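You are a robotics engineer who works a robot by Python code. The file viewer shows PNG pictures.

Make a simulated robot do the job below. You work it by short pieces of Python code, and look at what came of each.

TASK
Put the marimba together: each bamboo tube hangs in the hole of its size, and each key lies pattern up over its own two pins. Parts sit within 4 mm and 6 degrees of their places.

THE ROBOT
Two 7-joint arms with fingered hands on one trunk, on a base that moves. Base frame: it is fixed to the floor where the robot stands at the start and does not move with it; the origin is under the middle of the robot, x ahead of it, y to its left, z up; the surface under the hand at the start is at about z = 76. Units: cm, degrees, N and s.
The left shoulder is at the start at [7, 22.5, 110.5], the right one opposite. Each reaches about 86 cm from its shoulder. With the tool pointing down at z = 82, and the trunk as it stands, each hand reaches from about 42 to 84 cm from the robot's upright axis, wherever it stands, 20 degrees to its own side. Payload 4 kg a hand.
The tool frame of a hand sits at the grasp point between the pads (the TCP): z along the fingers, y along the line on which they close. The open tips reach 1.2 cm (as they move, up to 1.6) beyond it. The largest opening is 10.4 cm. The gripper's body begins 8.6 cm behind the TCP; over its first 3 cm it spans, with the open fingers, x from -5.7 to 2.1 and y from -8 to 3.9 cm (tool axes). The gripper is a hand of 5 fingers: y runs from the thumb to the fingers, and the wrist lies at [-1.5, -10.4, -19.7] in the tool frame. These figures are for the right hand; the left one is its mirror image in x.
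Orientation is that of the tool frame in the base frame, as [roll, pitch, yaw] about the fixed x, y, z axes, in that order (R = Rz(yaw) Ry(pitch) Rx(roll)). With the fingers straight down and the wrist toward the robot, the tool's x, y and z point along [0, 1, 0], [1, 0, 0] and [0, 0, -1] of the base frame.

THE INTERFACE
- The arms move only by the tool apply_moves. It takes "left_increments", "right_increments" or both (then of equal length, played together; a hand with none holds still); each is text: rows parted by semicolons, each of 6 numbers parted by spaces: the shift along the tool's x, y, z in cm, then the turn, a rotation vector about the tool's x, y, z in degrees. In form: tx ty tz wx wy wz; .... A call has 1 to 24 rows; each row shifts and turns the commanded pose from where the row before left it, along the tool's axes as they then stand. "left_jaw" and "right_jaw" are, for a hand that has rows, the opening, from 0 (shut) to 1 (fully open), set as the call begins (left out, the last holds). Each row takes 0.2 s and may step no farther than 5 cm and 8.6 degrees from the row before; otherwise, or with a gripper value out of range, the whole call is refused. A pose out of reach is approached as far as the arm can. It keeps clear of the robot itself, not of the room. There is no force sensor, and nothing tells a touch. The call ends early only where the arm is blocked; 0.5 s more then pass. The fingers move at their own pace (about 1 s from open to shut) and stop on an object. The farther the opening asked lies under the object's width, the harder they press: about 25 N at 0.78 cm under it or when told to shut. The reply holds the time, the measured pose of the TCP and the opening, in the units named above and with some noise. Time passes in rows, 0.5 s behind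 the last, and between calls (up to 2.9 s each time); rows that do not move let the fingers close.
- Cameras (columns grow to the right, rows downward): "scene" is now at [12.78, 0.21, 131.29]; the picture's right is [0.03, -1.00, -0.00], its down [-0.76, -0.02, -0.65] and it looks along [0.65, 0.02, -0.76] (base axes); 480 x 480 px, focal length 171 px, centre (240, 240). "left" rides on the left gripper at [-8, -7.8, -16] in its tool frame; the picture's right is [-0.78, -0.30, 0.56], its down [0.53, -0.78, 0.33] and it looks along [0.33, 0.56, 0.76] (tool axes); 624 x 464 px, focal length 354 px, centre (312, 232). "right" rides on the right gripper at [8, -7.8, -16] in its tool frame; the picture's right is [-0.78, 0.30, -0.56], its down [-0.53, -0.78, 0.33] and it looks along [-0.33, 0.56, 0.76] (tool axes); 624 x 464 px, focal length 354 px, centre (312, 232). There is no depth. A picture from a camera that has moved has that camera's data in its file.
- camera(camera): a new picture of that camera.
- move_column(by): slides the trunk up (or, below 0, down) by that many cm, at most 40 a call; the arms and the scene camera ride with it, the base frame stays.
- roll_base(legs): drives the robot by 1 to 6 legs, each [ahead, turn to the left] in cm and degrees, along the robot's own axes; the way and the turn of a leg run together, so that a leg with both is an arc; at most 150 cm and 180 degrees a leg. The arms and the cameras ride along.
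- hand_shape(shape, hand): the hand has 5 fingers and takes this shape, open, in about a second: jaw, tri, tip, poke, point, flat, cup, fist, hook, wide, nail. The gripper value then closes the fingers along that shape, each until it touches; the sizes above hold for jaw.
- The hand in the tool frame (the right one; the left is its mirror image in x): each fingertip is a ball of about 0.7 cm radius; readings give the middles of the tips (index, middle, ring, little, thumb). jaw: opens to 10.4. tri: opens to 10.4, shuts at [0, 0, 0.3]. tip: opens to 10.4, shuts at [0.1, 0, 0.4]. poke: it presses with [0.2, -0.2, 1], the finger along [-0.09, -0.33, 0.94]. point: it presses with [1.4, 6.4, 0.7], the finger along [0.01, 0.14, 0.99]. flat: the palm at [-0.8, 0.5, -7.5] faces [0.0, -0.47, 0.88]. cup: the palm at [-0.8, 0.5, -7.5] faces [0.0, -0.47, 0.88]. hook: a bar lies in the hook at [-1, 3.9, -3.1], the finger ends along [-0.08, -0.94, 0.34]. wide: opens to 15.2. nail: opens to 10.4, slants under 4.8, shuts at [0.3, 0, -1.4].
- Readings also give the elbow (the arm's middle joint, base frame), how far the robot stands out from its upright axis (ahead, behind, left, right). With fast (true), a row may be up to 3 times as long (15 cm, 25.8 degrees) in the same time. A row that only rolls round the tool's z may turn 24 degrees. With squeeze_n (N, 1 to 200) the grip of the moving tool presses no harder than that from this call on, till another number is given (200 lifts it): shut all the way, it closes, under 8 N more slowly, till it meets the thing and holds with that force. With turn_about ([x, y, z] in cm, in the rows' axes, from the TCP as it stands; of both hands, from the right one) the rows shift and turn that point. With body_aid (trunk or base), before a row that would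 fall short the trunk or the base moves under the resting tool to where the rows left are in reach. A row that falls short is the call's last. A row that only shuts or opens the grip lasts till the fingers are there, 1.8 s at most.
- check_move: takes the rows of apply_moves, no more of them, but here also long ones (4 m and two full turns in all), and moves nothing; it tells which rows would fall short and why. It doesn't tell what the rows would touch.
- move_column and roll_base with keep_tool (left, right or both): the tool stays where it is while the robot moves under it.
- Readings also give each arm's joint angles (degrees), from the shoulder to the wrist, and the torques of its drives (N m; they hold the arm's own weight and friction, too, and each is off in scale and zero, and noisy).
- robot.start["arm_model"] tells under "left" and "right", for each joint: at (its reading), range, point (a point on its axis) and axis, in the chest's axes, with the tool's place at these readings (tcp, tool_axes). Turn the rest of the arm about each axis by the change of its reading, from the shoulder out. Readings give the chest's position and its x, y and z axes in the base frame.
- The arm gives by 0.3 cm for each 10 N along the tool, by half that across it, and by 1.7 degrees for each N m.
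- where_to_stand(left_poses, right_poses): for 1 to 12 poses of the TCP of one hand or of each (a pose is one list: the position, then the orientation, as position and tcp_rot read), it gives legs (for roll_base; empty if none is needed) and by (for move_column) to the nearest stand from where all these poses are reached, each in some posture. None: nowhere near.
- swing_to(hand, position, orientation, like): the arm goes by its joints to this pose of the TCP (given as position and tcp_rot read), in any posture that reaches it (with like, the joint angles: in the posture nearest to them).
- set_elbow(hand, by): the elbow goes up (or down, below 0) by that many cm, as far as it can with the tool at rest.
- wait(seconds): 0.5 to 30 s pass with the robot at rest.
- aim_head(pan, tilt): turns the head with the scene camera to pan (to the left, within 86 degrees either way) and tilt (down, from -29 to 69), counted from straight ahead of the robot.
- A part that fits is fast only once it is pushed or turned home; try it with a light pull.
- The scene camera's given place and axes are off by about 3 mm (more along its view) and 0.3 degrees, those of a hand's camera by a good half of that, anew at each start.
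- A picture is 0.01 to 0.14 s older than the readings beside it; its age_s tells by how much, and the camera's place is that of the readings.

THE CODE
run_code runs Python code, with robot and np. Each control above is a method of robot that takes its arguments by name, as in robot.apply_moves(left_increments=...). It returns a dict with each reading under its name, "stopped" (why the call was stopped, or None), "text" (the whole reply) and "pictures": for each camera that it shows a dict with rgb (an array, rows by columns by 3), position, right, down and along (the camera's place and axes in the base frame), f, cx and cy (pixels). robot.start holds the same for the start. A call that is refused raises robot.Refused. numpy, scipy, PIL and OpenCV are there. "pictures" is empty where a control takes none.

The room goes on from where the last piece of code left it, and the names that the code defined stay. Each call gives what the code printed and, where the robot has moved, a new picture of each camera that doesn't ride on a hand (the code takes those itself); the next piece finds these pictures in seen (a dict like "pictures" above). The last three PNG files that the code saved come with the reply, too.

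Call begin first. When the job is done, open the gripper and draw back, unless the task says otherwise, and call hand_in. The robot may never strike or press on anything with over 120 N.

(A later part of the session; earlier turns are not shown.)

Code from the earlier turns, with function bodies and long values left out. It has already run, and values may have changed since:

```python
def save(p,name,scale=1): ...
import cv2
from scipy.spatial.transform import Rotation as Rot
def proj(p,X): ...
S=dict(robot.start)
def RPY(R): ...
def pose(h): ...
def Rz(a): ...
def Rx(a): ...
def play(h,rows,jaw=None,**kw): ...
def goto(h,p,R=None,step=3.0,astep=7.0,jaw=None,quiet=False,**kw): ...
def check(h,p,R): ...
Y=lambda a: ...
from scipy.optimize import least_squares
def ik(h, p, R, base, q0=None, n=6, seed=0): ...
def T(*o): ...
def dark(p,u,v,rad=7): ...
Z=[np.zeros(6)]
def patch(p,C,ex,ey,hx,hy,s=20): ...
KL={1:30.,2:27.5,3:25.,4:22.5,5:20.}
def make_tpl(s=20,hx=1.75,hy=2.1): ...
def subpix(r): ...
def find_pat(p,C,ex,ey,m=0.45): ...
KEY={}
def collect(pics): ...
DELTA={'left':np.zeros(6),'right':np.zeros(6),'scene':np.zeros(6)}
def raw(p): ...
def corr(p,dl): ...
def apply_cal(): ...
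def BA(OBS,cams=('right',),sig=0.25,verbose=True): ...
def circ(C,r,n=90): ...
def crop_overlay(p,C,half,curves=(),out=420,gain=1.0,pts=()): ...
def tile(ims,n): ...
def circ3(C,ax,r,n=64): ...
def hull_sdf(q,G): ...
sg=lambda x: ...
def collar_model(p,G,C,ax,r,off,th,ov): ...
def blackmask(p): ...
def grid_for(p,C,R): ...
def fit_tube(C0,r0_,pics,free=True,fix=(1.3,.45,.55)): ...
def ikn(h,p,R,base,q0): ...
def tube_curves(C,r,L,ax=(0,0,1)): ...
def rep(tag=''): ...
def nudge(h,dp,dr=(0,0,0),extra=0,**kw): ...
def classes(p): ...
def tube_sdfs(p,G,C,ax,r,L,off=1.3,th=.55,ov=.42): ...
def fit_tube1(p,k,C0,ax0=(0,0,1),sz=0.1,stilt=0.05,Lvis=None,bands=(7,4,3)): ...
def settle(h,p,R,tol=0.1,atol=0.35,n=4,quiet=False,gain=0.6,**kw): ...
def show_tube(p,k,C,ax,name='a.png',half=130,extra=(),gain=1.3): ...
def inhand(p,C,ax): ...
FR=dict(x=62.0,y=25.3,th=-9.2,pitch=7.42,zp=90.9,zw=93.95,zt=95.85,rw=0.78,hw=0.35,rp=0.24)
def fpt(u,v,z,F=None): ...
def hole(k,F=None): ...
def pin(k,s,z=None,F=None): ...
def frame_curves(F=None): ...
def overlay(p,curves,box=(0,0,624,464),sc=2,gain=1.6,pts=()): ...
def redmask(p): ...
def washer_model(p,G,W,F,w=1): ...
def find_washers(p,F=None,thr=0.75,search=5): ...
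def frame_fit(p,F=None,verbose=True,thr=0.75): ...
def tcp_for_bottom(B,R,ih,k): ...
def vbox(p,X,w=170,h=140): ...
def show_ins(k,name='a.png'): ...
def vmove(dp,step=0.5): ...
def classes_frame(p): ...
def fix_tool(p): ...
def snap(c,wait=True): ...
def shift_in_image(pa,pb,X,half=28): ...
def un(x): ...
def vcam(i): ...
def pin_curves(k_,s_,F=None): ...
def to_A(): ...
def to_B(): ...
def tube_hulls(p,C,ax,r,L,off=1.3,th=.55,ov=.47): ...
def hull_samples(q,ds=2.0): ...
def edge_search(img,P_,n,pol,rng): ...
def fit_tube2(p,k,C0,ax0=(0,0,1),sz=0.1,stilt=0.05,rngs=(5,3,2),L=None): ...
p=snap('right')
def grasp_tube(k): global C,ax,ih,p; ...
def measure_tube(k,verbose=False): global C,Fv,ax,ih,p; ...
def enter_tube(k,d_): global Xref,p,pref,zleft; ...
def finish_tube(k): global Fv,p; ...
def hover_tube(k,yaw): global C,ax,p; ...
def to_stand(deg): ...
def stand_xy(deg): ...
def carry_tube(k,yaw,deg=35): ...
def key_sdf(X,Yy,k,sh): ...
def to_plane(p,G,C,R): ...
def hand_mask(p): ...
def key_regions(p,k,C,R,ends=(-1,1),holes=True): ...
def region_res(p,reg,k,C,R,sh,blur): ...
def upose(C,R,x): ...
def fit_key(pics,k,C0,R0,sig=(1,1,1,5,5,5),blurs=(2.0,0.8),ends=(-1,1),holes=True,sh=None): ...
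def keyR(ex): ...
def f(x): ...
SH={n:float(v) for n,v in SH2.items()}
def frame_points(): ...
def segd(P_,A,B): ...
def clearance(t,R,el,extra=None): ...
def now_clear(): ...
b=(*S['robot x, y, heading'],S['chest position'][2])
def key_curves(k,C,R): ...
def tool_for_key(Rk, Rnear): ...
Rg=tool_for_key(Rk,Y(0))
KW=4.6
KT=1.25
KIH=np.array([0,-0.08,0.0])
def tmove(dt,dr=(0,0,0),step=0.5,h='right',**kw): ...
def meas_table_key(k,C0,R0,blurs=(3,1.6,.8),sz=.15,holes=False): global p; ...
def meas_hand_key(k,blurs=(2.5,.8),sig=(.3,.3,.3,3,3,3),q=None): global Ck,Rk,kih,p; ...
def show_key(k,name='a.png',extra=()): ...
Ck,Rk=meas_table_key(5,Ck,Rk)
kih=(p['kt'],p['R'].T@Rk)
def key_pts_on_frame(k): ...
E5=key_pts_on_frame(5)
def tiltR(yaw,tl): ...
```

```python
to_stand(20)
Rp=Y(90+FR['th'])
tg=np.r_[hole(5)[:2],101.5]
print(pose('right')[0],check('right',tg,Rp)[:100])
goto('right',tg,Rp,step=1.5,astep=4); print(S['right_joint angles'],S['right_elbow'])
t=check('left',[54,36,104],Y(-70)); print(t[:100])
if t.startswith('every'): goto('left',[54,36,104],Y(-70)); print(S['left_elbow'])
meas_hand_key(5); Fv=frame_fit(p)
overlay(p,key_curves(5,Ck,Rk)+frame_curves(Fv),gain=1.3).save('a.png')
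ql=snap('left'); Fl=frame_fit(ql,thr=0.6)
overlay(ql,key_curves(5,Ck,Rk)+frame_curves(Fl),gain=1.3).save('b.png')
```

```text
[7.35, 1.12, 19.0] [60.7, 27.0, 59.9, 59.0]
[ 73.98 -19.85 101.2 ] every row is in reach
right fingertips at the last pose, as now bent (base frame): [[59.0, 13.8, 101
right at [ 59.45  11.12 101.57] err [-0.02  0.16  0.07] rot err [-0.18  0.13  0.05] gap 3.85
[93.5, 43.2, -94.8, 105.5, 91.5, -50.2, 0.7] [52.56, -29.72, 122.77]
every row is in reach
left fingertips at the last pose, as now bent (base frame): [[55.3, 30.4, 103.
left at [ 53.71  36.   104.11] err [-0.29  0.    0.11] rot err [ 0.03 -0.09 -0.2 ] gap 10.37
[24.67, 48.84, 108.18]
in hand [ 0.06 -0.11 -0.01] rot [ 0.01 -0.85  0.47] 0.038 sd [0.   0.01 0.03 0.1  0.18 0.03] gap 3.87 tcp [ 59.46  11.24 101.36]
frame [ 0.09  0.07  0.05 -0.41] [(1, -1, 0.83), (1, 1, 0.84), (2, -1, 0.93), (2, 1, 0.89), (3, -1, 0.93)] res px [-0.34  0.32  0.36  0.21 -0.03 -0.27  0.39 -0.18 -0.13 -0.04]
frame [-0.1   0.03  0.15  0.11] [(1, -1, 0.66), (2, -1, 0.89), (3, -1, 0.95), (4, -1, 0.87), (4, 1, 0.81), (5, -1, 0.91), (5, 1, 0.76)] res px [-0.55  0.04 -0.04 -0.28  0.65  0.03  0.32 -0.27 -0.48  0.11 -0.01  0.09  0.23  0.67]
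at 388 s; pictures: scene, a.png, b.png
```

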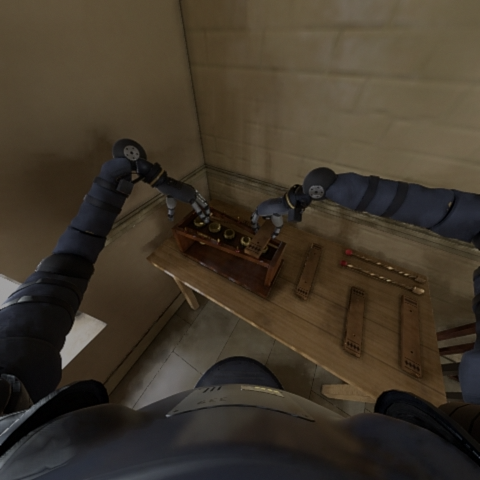

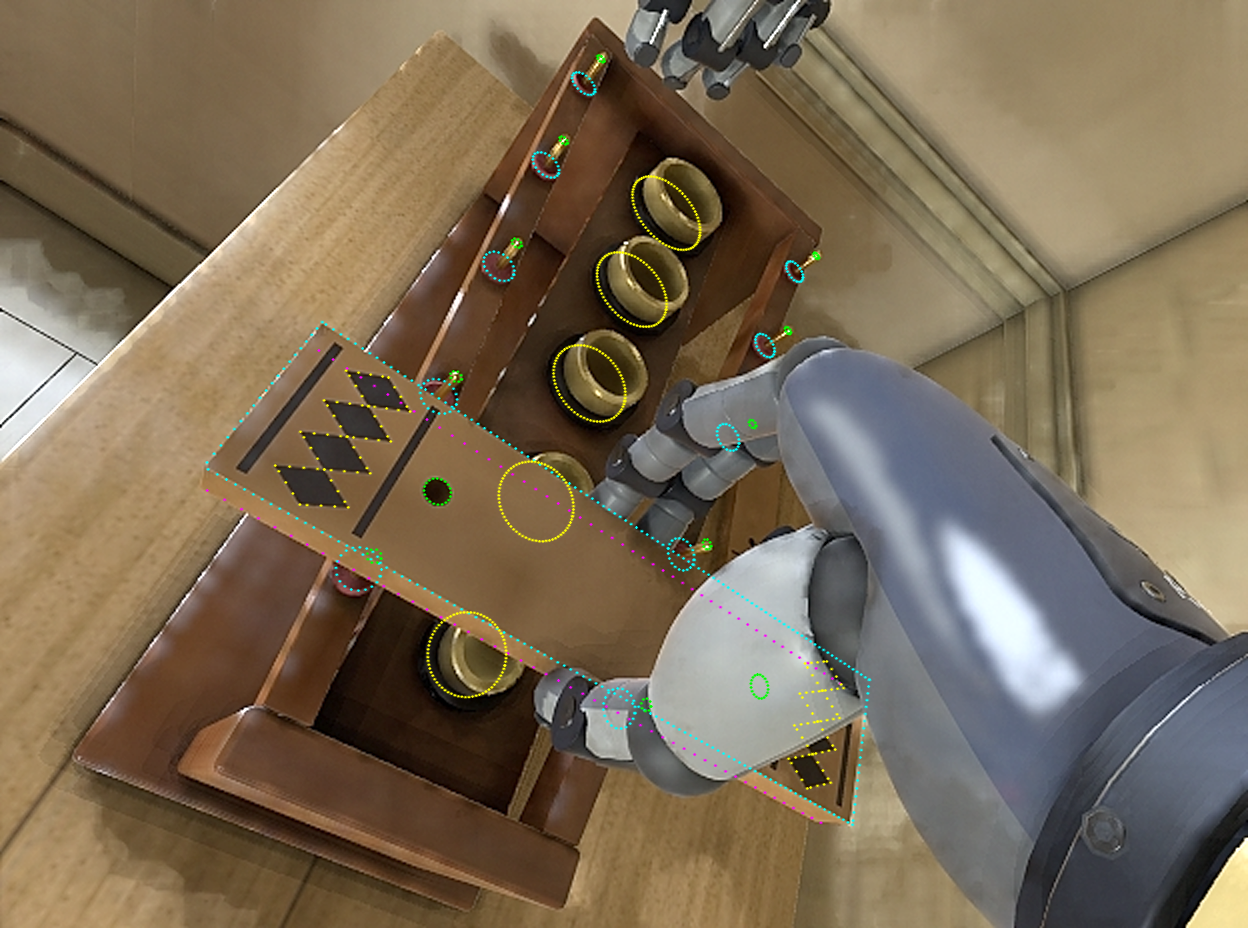

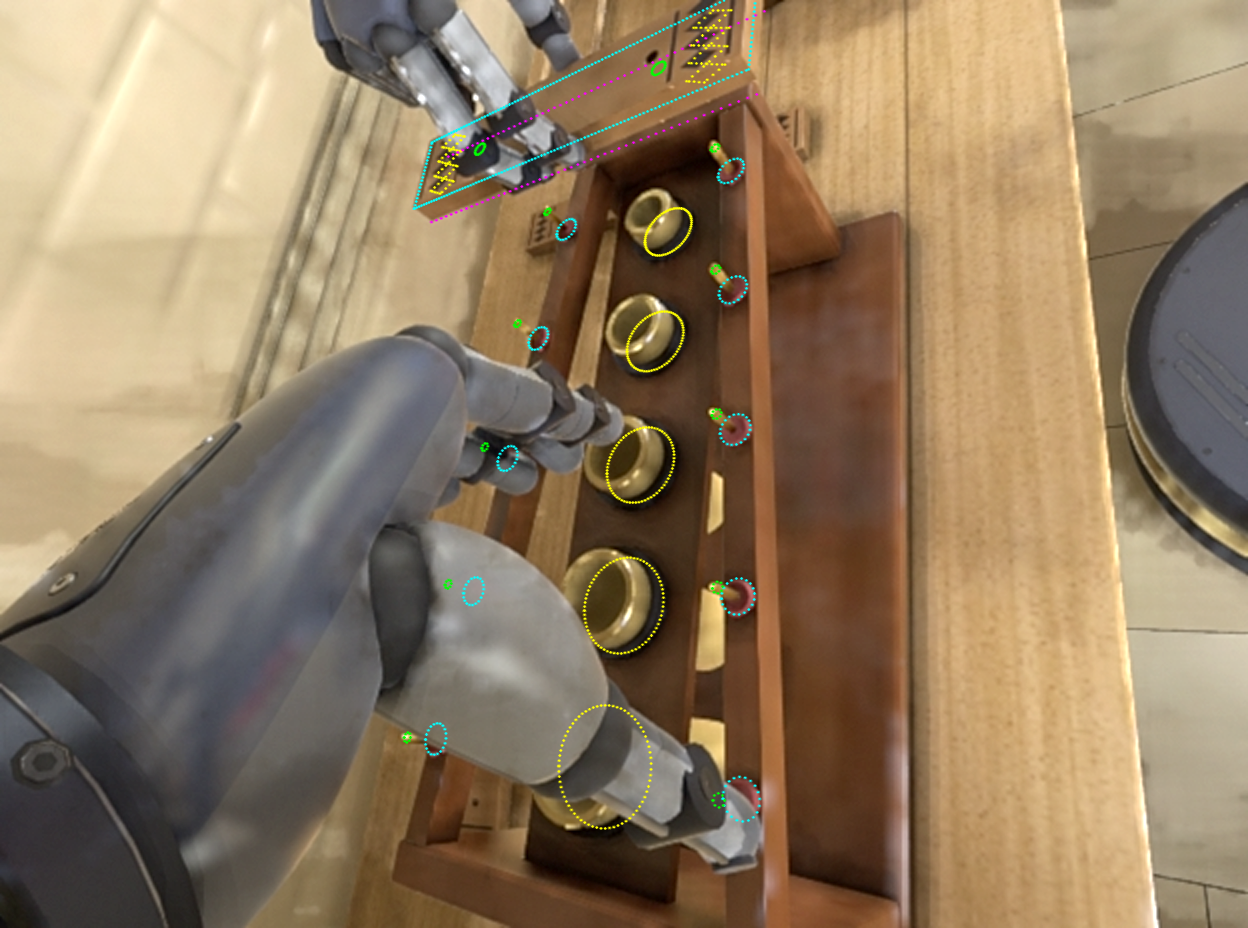

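```python
LM={}   # landmarks: placed keys
def register(p,verbose=True,thr=None,spos=0.25,srot=0.15):
    thr=thr or (0.8 if p['cam']=='right' else 0.72)
    base=corr(p,DELTA[p['cam']]); q=dict(p); q.update(base)
    t0=base['position']; R0=np.stack([base['right'],base['down'],base['along']],1)
    def mk(x):
        R=Rot.from_rotvec(np.radians(x[3:])).as_matrix()@R0
        return dict(position=t0+x[:3],right=R[:,0],down=R[:,1],along=R[:,2],f=p['f'],cx=p['cx'],cy=p['cy'])
    x=np.zeros(6); redmask(p); q['red']=p['red']
    for it,sr in enumerate((7,3)):
        ws=[(pin(k_,s_),uv,(k_,s_),0.35) for k_,s_,uv,sc in find_washers(q,FR,thr-0.05*(it==0),sr)]
        for k_,(C_,R_) in LM.items():
            for s_ in (-1,1):
                X=C_+R_[:,0]*s_*(KL[k_]/2-2); f_=find_pat(q,X,R_[:,0],R_[:,1],m=0.6 if it==0 else 0.3)
                if f_ and f_[1]>0.88: ws.append((X,f_[0],('key',k_,s_),0.25))
        def f(x):
            c=mk(x); return np.concatenate([(proj(c,X)-uv)/sg_ for X,uv,n,sg_ in ws]+[x[:3]/spos,x[3:]/srot])
        s=least_squares(f,x,loss='soft_l1'); x=s.x; q.update(mk(x))
    if verbose: print(' reg',p['cam'],x,[w[2] for w in ws],'rms px %.2f'%(np.sqrt(np.mean(s.fun[:-6]**2))*.35 if ws else 0))
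    q['n']=len(ws)
    if p['cam']!='scene':
        Rc=Rot.from_rotvec(np.radians(x[3:])).as_matrix(); q['R']=Rc@p['R']; q['tcp']=q['position']+Rc@(p['tcp']-t0)
    return q
RF=Rz(FR['th'])
def hole_err(k,C,R):
    out=[]
    for s_ in (-1,1):
        e=s_*np.sign(R[:,0]@RF[:,0])
        Hb=C+R[:,0]*e*SH['hq']*KL[k]-R[:,2]*KT
        out.append(RF.T@(Hb-pin(k,s_,FR['zt'])))
    return np.array(out)   # rows near, far; cols v,u,height of the key's underside over the pin tip
def key_regions(p,k,C,R,ends=(-1,1),holes=True):
    out=[]; hm=hand_mask(p)
    for s_ in ends:
        regs=[('p',s_*(KL[k]/2-2),1.72,2.12)]+([('h',s_*.276*KL[k],.62,.62)] if holes else [])
        for kind,cx,hx,hy in regs:
            P3=C+np.array([[cx+a_*hx,b_*hy,0] for a_,b_ in ((-1,-1),(1,-1),(1,1),(-1,1))])@R.T
            if ((P3-p['position'])@p['along']).min()<3: continue
            q=proj(p,P3); m=np.zeros(hm.shape,np.uint8); cv2.fillConvexPoly(m,np.round((q-.5)*16).astype(np.int32),1,8,4)
            area=cv2.contourArea(q.astype(np.float32)); m=(m>0)&~hm
            if m.sum()<(0.2 if kind=='p' else 0.95)*area or m.sum()<(90 if kind=='p' else 25): continue
            vv,uu=np.nonzero(m); out.append((kind,s_,np.stack([uu,vv],1)+.5))
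    return out
def look_key(k,left=True,save_=True):
    global p,ql,kih,Ck,Rk,qr
    p=snap('right'); qr=register(p)
    Ck,Rk,inf=fit_key([qr],k,qr['tcp']+qr['R']@kih[0],qr['R']@kih[1],sig=(.3,.3,.3,3,3,3),blurs=(2.5,.8),holes=False)
    kih=(qr['R'].T@(Ck-qr['tcp']),qr['R'].T@Rk); E=hole_err(k,Ck,Rk)
    kr=np.degrees(Rot.from_matrix(qr['R'].T@tool_for_key(Rk,qr['R'])).as_rotvec())
    print('right: near',E[0],'far',E[1],'| in hand',kih[0],kr,inf['rms'],inf['regs'],'gap',S['right_finger_gap'])
    if save_: overlay(qr,key_curves(k,Ck,Rk)+frame_curves(),(0,40,480,464),2.5,gain=1.3).save('a.png') if False else overlay(qr,key_curves(k,Ck,Rk)+frame_curves(),(0,40,480,464),3,gain=1.3).save('a.png')
    if left:
        ql=register(snap('left',wait=False))
        C2,R2,inf=fit_key([ql],k,Ck,Rk,sig=(.3,.3,.1,.3,.3,1),blurs=(2.5,1.2,.8),holes=False); E2=hole_err(k,C2,R2)
        print('left : near',E2[0],'far',E2[1],inf['rms'],inf['regs'])
        if save_: overlay(ql,key_curves(k,Ck,Rk)+frame_curves(),vbox(ql,Ck,150,100),4,gain=1.2).save('b.png')
    return E
def correct_key(k,E,h,step=0.4,gain=1.0,pitch=True):
    m=E.mean(0); D=2*SH['hq']*KL[k]
    yaw=-np.degrees((E[1,1]-E[0,1])/D); pit=np.degrees((E[1,2]-E[0,2])/D)*pitch
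    dp=RF@np.array([-m[0]*gain,-m[1]*gain,h-m[2]]); dr=RF@np.array([0,pit,yaw])*gain
    R=pose('right')[1]; tmove(R.T@dp,R.T@dr,step)
t=check('left',[61,34,106],Y(-80)); print(t[:50])
goto('left',[61,34,106],Y(-80)); print(S['left_elbow'])
E=look_key(5,left=False)
correct_key(5,E,0.8,0.5); E=look_key(5)
```

```text
every row is in reach
left fingertips at the last 
left at [ 61.1   34.08 106.06] err [0.1  0.08 0.06] rot err [-0.2   0.57  0.1 ] gap 10.37
[32.15, 44.04, 113.2]
 reg right [-0.1  -0.03  0.42 -0.06 -0.05 -0.04] [(1, -1), (1, 1), (2, -1), (2, 1), (3, -1)] rms px 0.21
right: near [-0.08 -0.02  4.68] far [-0.08  0.19  4.55] | in hand [-0.05 -0.09  0.02] [ 0.61  0.53 -1.22] 0.048 [('p', -1), ('p', 1)] gap 3.81
 reg right [ 0.1   0.13  0.16 -0.17 -0.01 -0.11] [(1, 1), (2, -1), (2, 1), (3, -1), (4, -1), (4, 1)] rms px 0.31
right: near [-0.08  0.12  0.73] far [-0.07 -0.03  0.78] | in hand [-0.01 -0.09  0.02] [ 0.35  0.6  -0.37] 0.048 [('p', -1), ('p', 1)] gap 3.82
 reg left [-0.24 -0.02 -0.08  0.15 -0.2   0.04] [(1, -1), (1, 1), (2, -1), (2, 1), (3, -1), (3, 1), (4, -1), (4, 1)] rms px 0.44
left : near [ 0.01 -0.06  0.56] far [ 0.02 -0.15  0.62] 0.042 [('p', -1), ('p', 1)]
at 392 s; pictures: scene, a.png, b.png
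```

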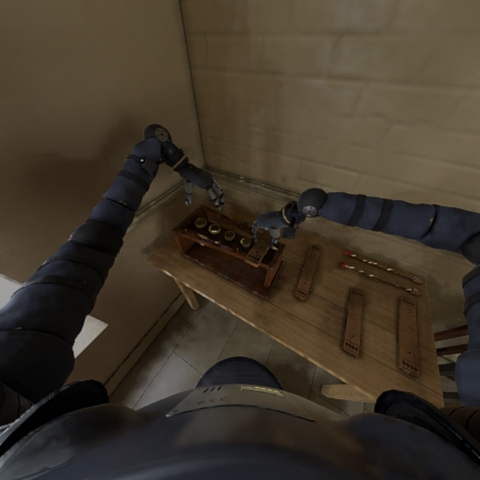

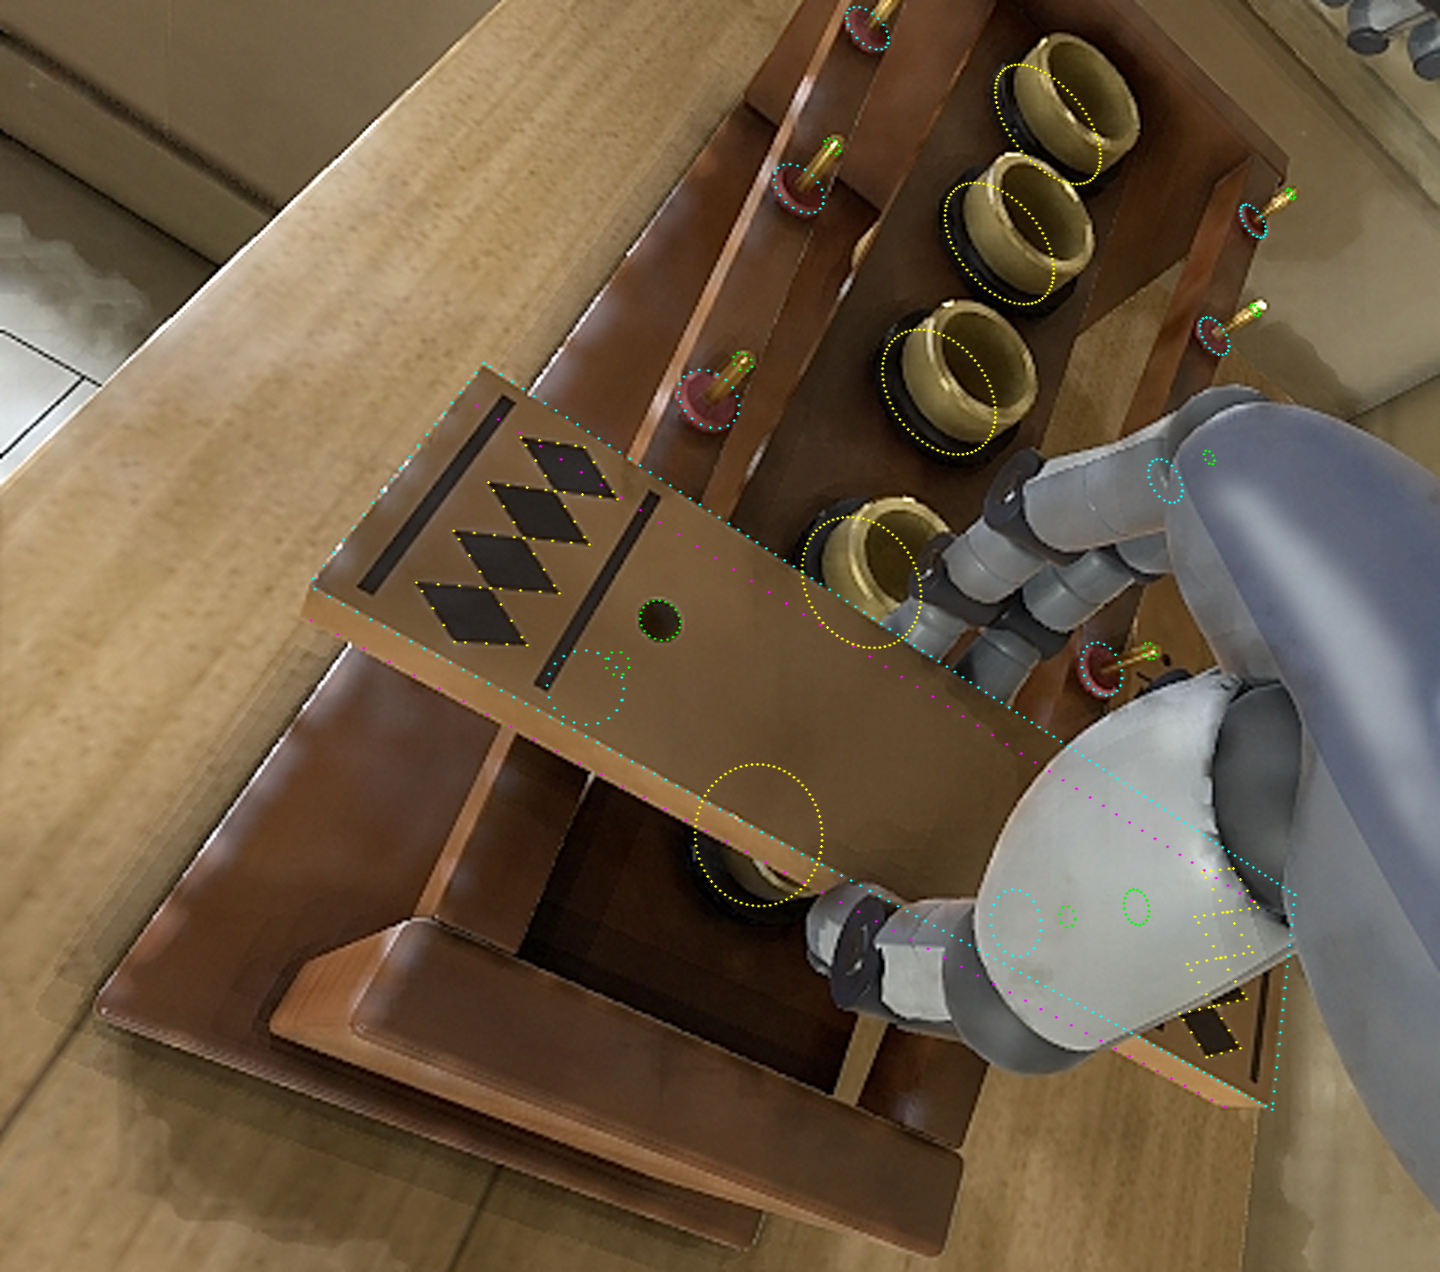

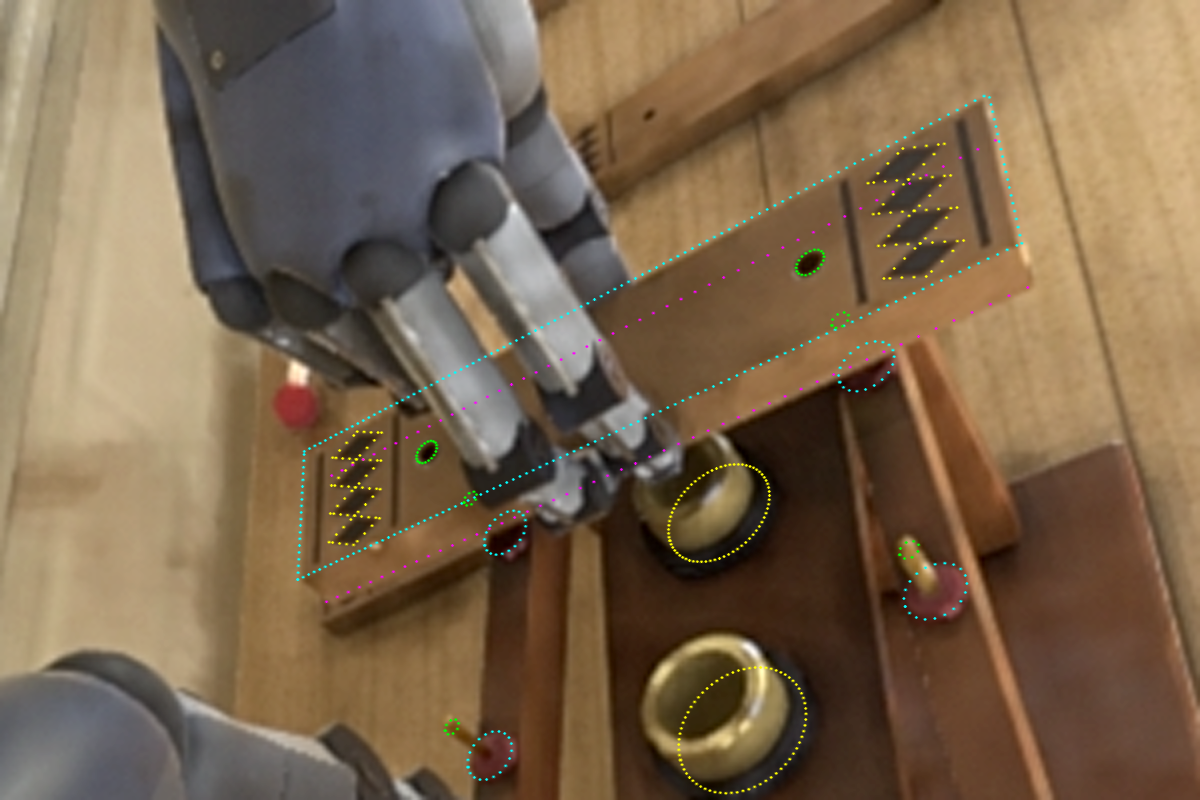

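```python
def joint(k):
    C2,R2,inf=fit_key([qr,ql],k,Ck,Rk,sig=(.3,.3,.3,1,1,1),blurs=(1.5,.8),holes=False); E2=hole_err(k,C2,R2)
    print('joint: near',E2[0],'far',E2[1],inf['rms']); return E2
E=joint(5)
correct_key(5,E,0.35,0.2); E=look_key(5); E=joint(5)
```

```text
joint: near [-0.08  0.12  0.74] far [-0.07 -0.02  0.78] 0.053
 reg right [-0.02  0.18  0.15 -0.04  0.01 -0.24] [(1, 1), (2, -1), (2, 1), (3, -1), (4, -1), (4, 1)] rms px 0.24
right: near [0.02 0.03 0.29] far [ 0.03 -0.02  0.29] | in hand [-0.01 -0.1   0.02] [ 0.33  0.6  -0.37] 0.051 [('p', -1), ('p', 1)] gap 3.82
 reg left [-0.29 -0.03 -0.11  0.14 -0.32  0.03] [(1, -1), (1, 1), (2, -1), (2, 1), (3, -1), (3, 1), (4, -1), (4, 1)] rms px 0.49
left : near [ 0.1  -0.15  0.12] far [ 0.11 -0.13  0.16] 0.046 [('p', -1), ('p', 1)]
joint: near [0.02 0.03 0.3 ] far [ 0.03 -0.02  0.29] 0.054
at 394 s; pictures: scene, a.png, b.png
```

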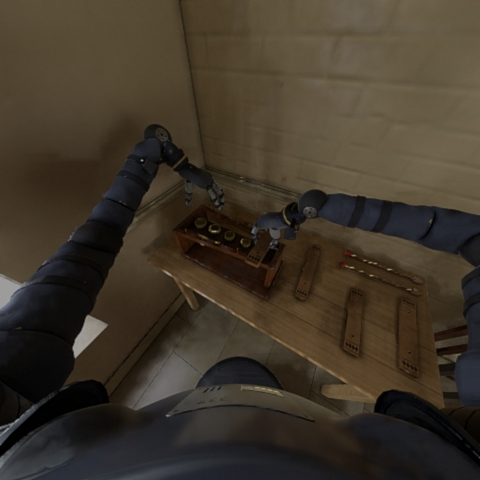

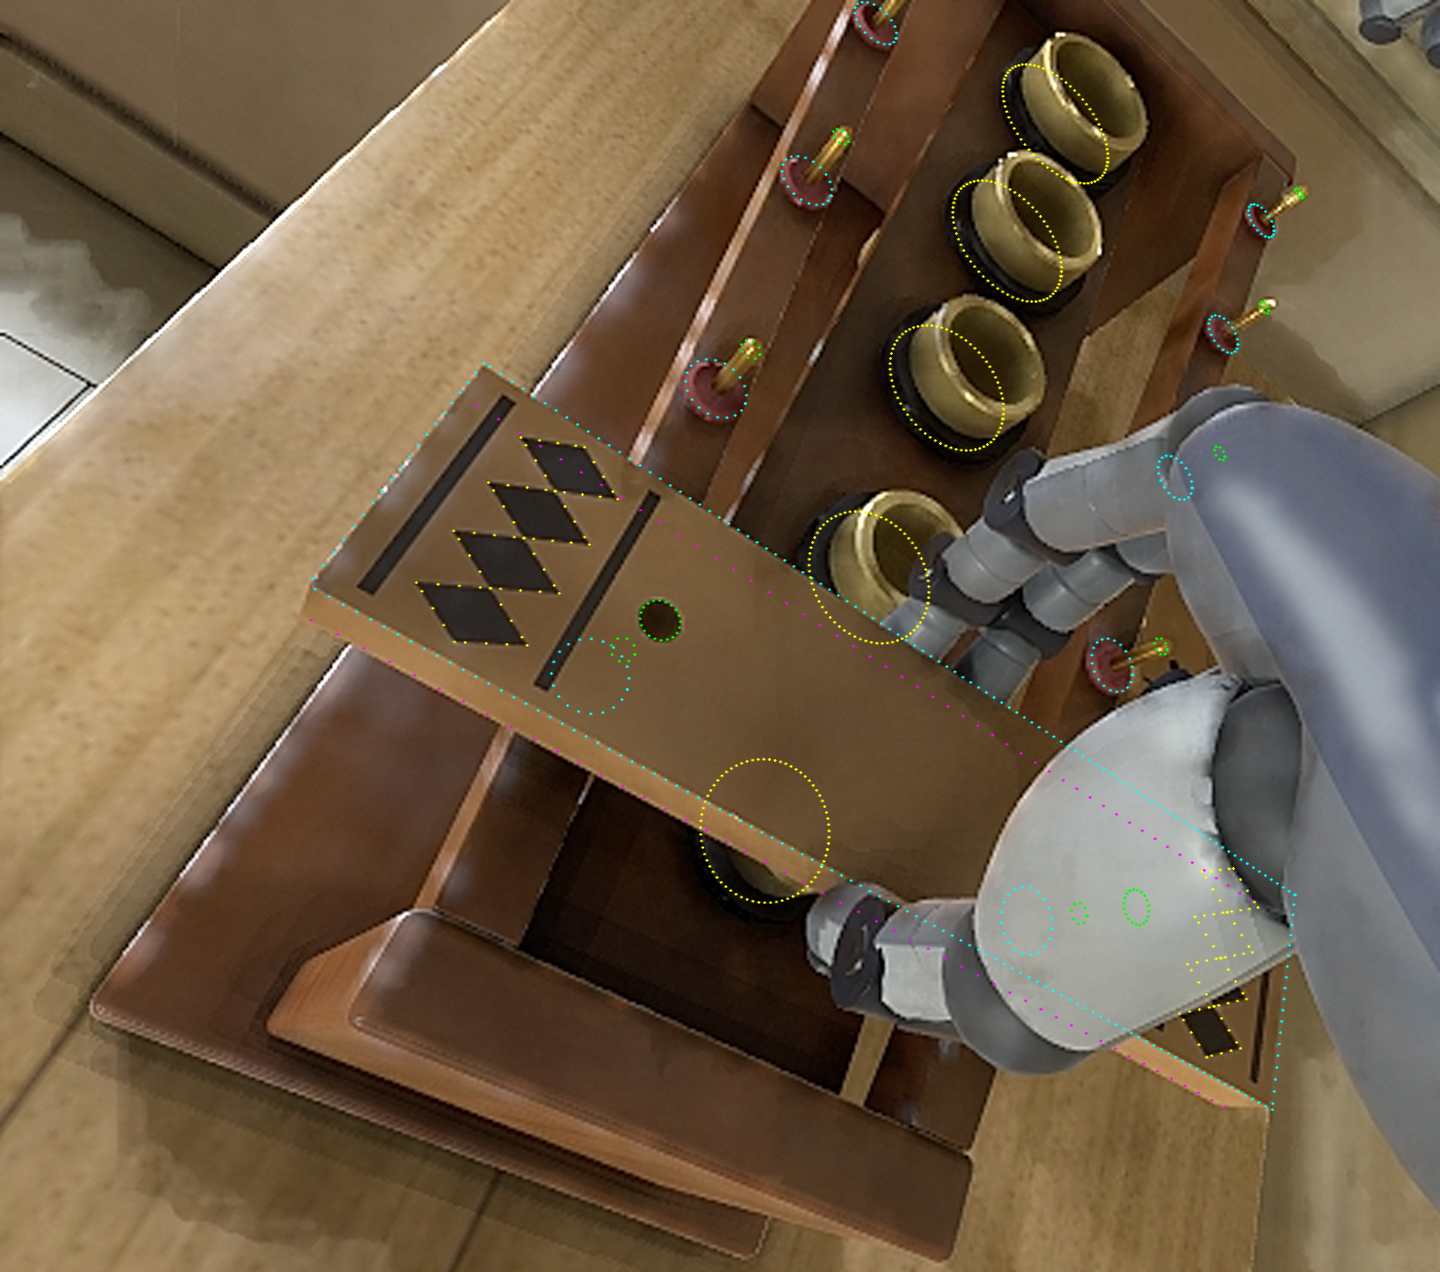

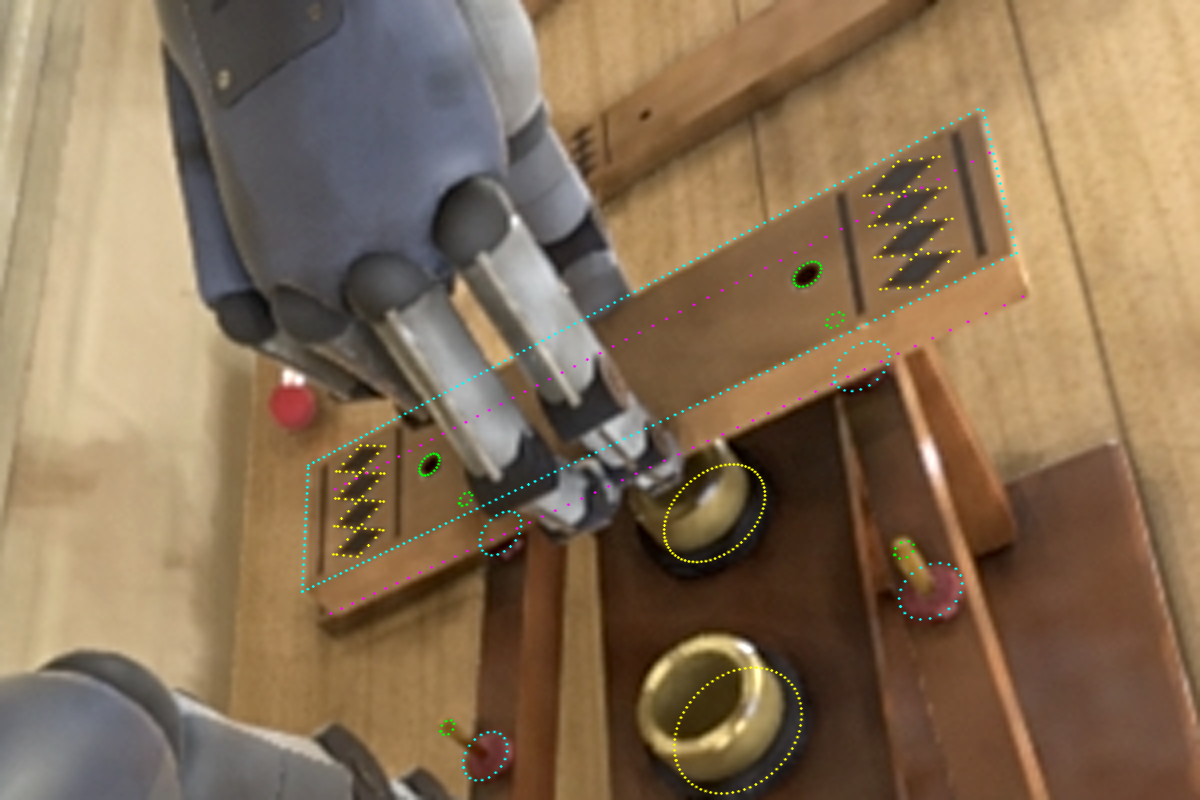

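```python
vmove([0,0,-0.8],0.16); E=look_key(5)
```

```text
reg right [-0.1   0.15  0.28 -0.1  -0.06 -0.15] [(1, 1), (2, -1), (2, 1), (3, -1), (4, -1), (4, 1)] rms px 0.25
right: near [ 0.04  0.01 -0.48] far [ 0.05 -0.04 -0.49] | in hand [-0.01 -0.09  0.02] [ 0.37  0.6  -0.37] 0.05 [('p', -1), ('p', 1)] gap 3.82
 reg left [-0.29 -0.06 -0.08  0.21 -0.31  0.06] [(1, -1), (1, 1), (2, -1), (2, 1), (3, -1), (3, 1), (4, -1), (4, 1)] rms px 0.49
left : near [ 0.14 -0.17 -0.71] far [ 0.15 -0.14 -0.68] 0.046 [('p', -1), ('p', 1)]
at 396 s; pictures: scene, a.png, b.png
```

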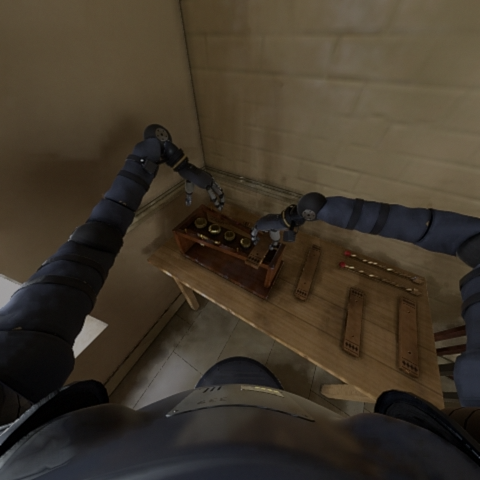

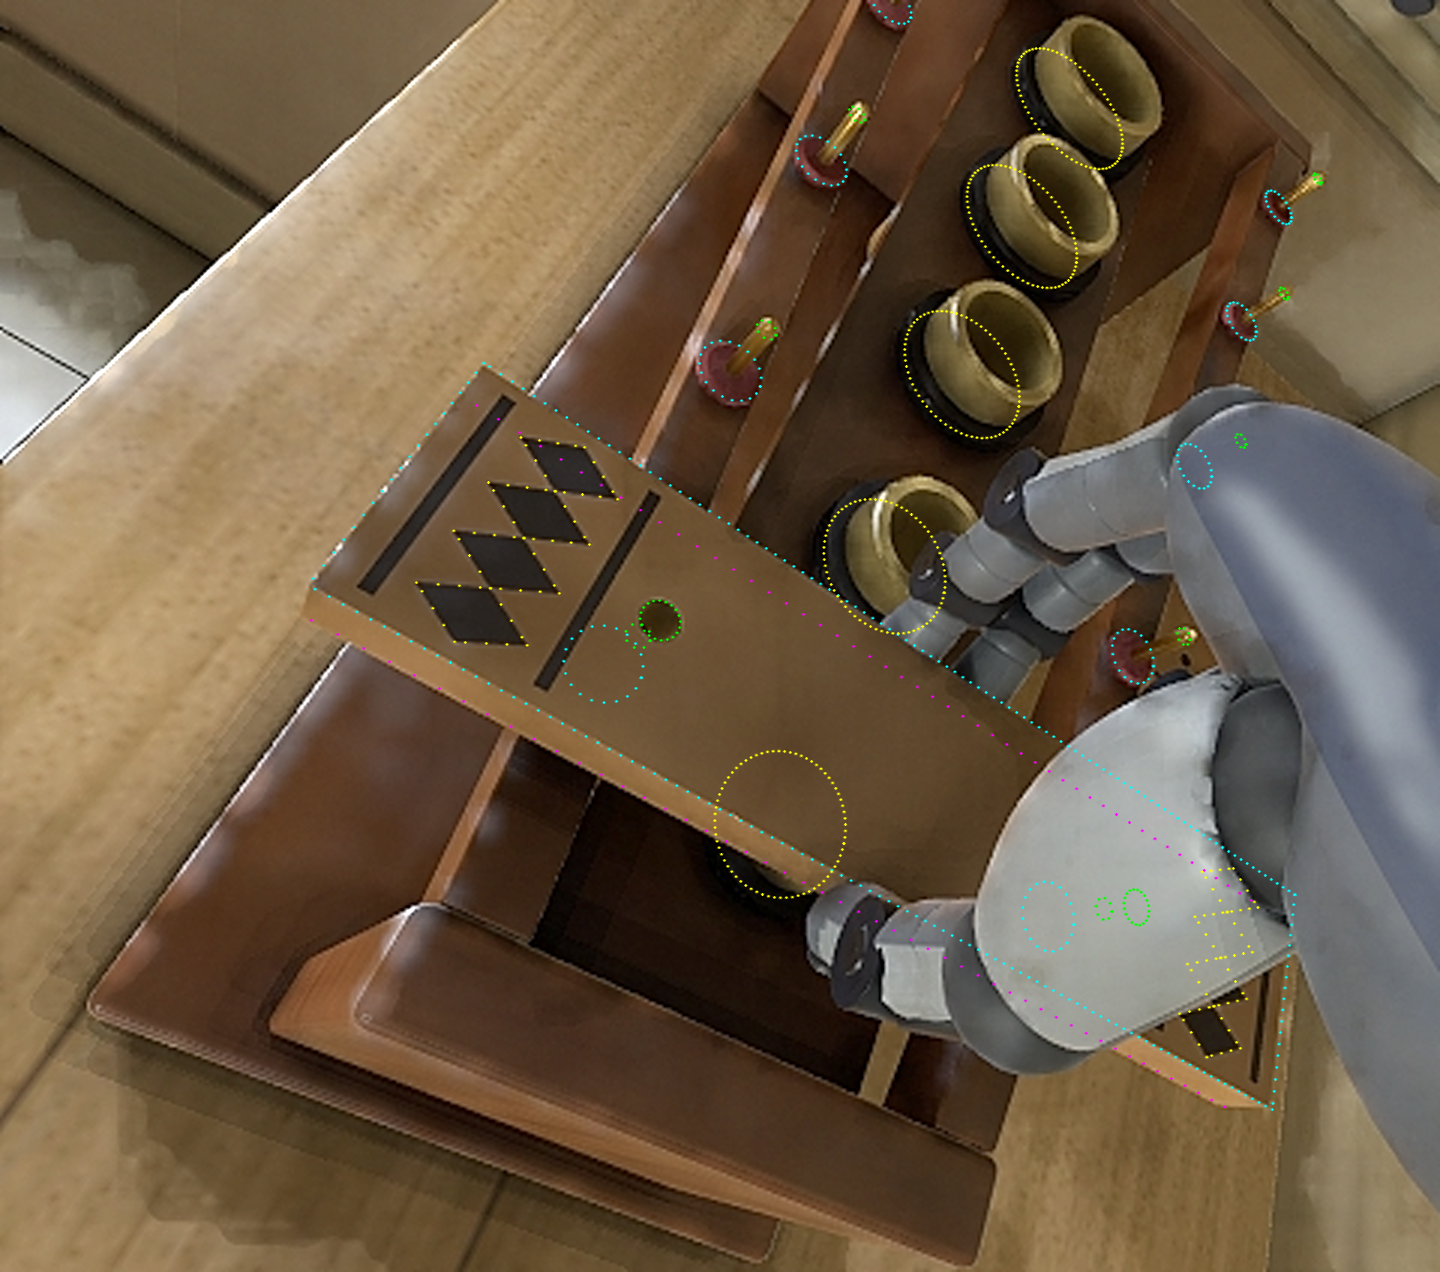

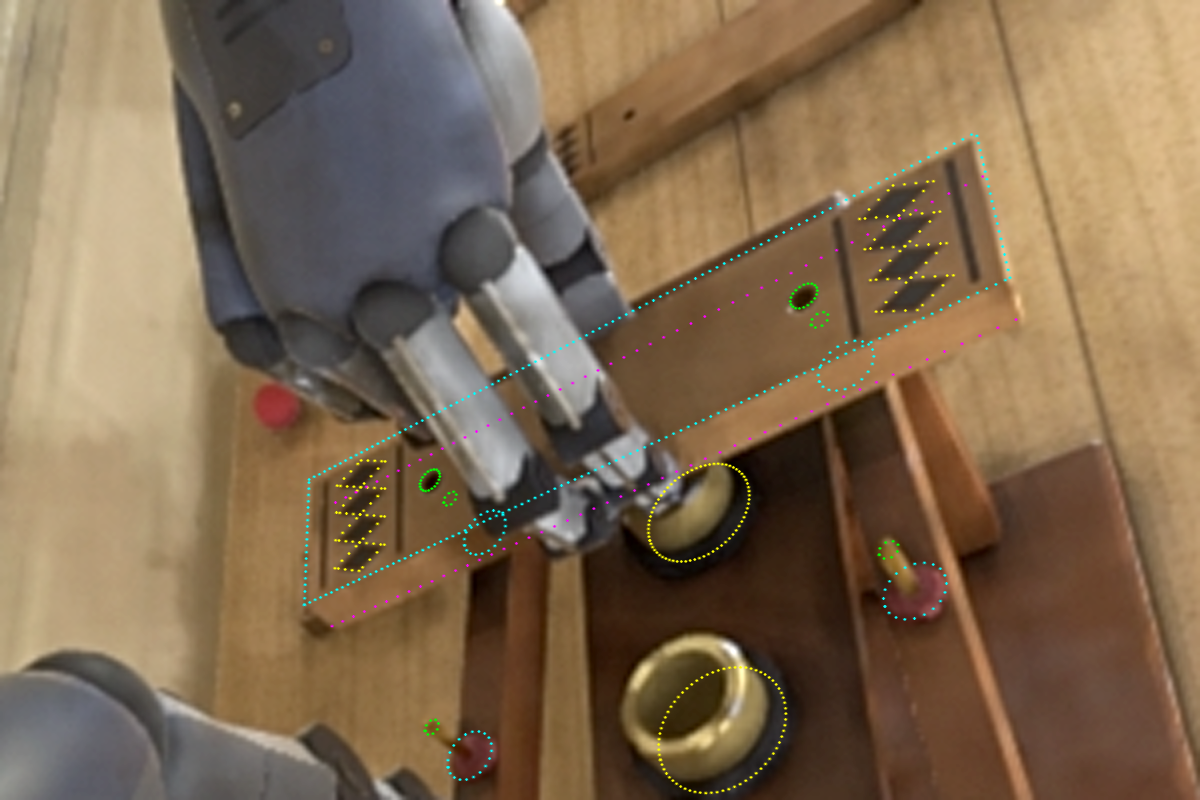

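```python
vmove(np.r_[(RF@[-0.04,0.01,0])[:2],-1.3],0.2); E=look_key(5,left=False,save_=False)
def release_key(k):
    global p,qr,Ck,Rk
    play('right',Z,jaw=5.2/10.4); print('gap',S['right_finger_gap'])
    E=look_key(k,left=False,save_=False)
    vmove([0,0,2.4],0.4); vmove([0,0,6],1.5)
    p=snap('right'); qr=register(p)
    Ck,Rk,inf=fit_key([qr],k,Ck,Rk,sig=(.3,.3,.3,3,3,3),blurs=(2.5,.8),holes=False); E=hole_err(k,Ck,Rk)
    print('rest: near',E[0],'far',E[1],Ck,RPY(Rk),inf['rms'],inf['regs'])
    overlay(qr,[],(0,40,480,464),3,gain=1.3).save('a.png')
    return E
if abs(E[0,2]-E[1,2])<0.3 and E[:,2].max()<-1.5: E=release_key(5); save(snap('left'),'b.png',2)
```

```text
reg right [-0.03  0.09  0.24 -0.04 -0.06 -0.09] [(1, 1), (2, -1), (2, 1), (3, -1), (4, -1), (4, 1)] rms px 0.24
right: near [ 0.04 -0.06 -1.71] far [ 0.05 -0.04 -1.69] | in hand [ 0.02 -0.13 -0.01] [ 0.01  0.48 -0.69] 0.043 [('p', -1), ('p', 1)] gap 3.88
gap 5.22
 reg right [-0.01  0.07  0.28 -0.02  0.04 -0.11] [(1, 1), (2, -1), (2, 1), (3, -1), (4, -1)] rms px 0.17
right: near [ 0.01 -0.09 -1.67] far [ 0.02 -0.11 -1.67] | in hand [ 0.03 -0.14 -0.01] [ 0.2   0.51 -0.51] 0.046 [('p', -1), ('p', 1)] gap 5.22
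 reg right [-0.03 -0.01  0.23 -0.09 -0.04 -0.04] [(1, -1), (1, 1), (2, -1), (2, 1), (3, -1), (4, -1), (4, 1)] rms px 0.25
rest: near [ 0.05 -0.06 -1.7 ] far [ 0.06 -0.07 -1.53] [59.5  10.89 95.54] [  0.15   0.88 170.6 ] 0.04 [('p', 1)]
at 404 s; pictures: scene, a.png, b.png
```

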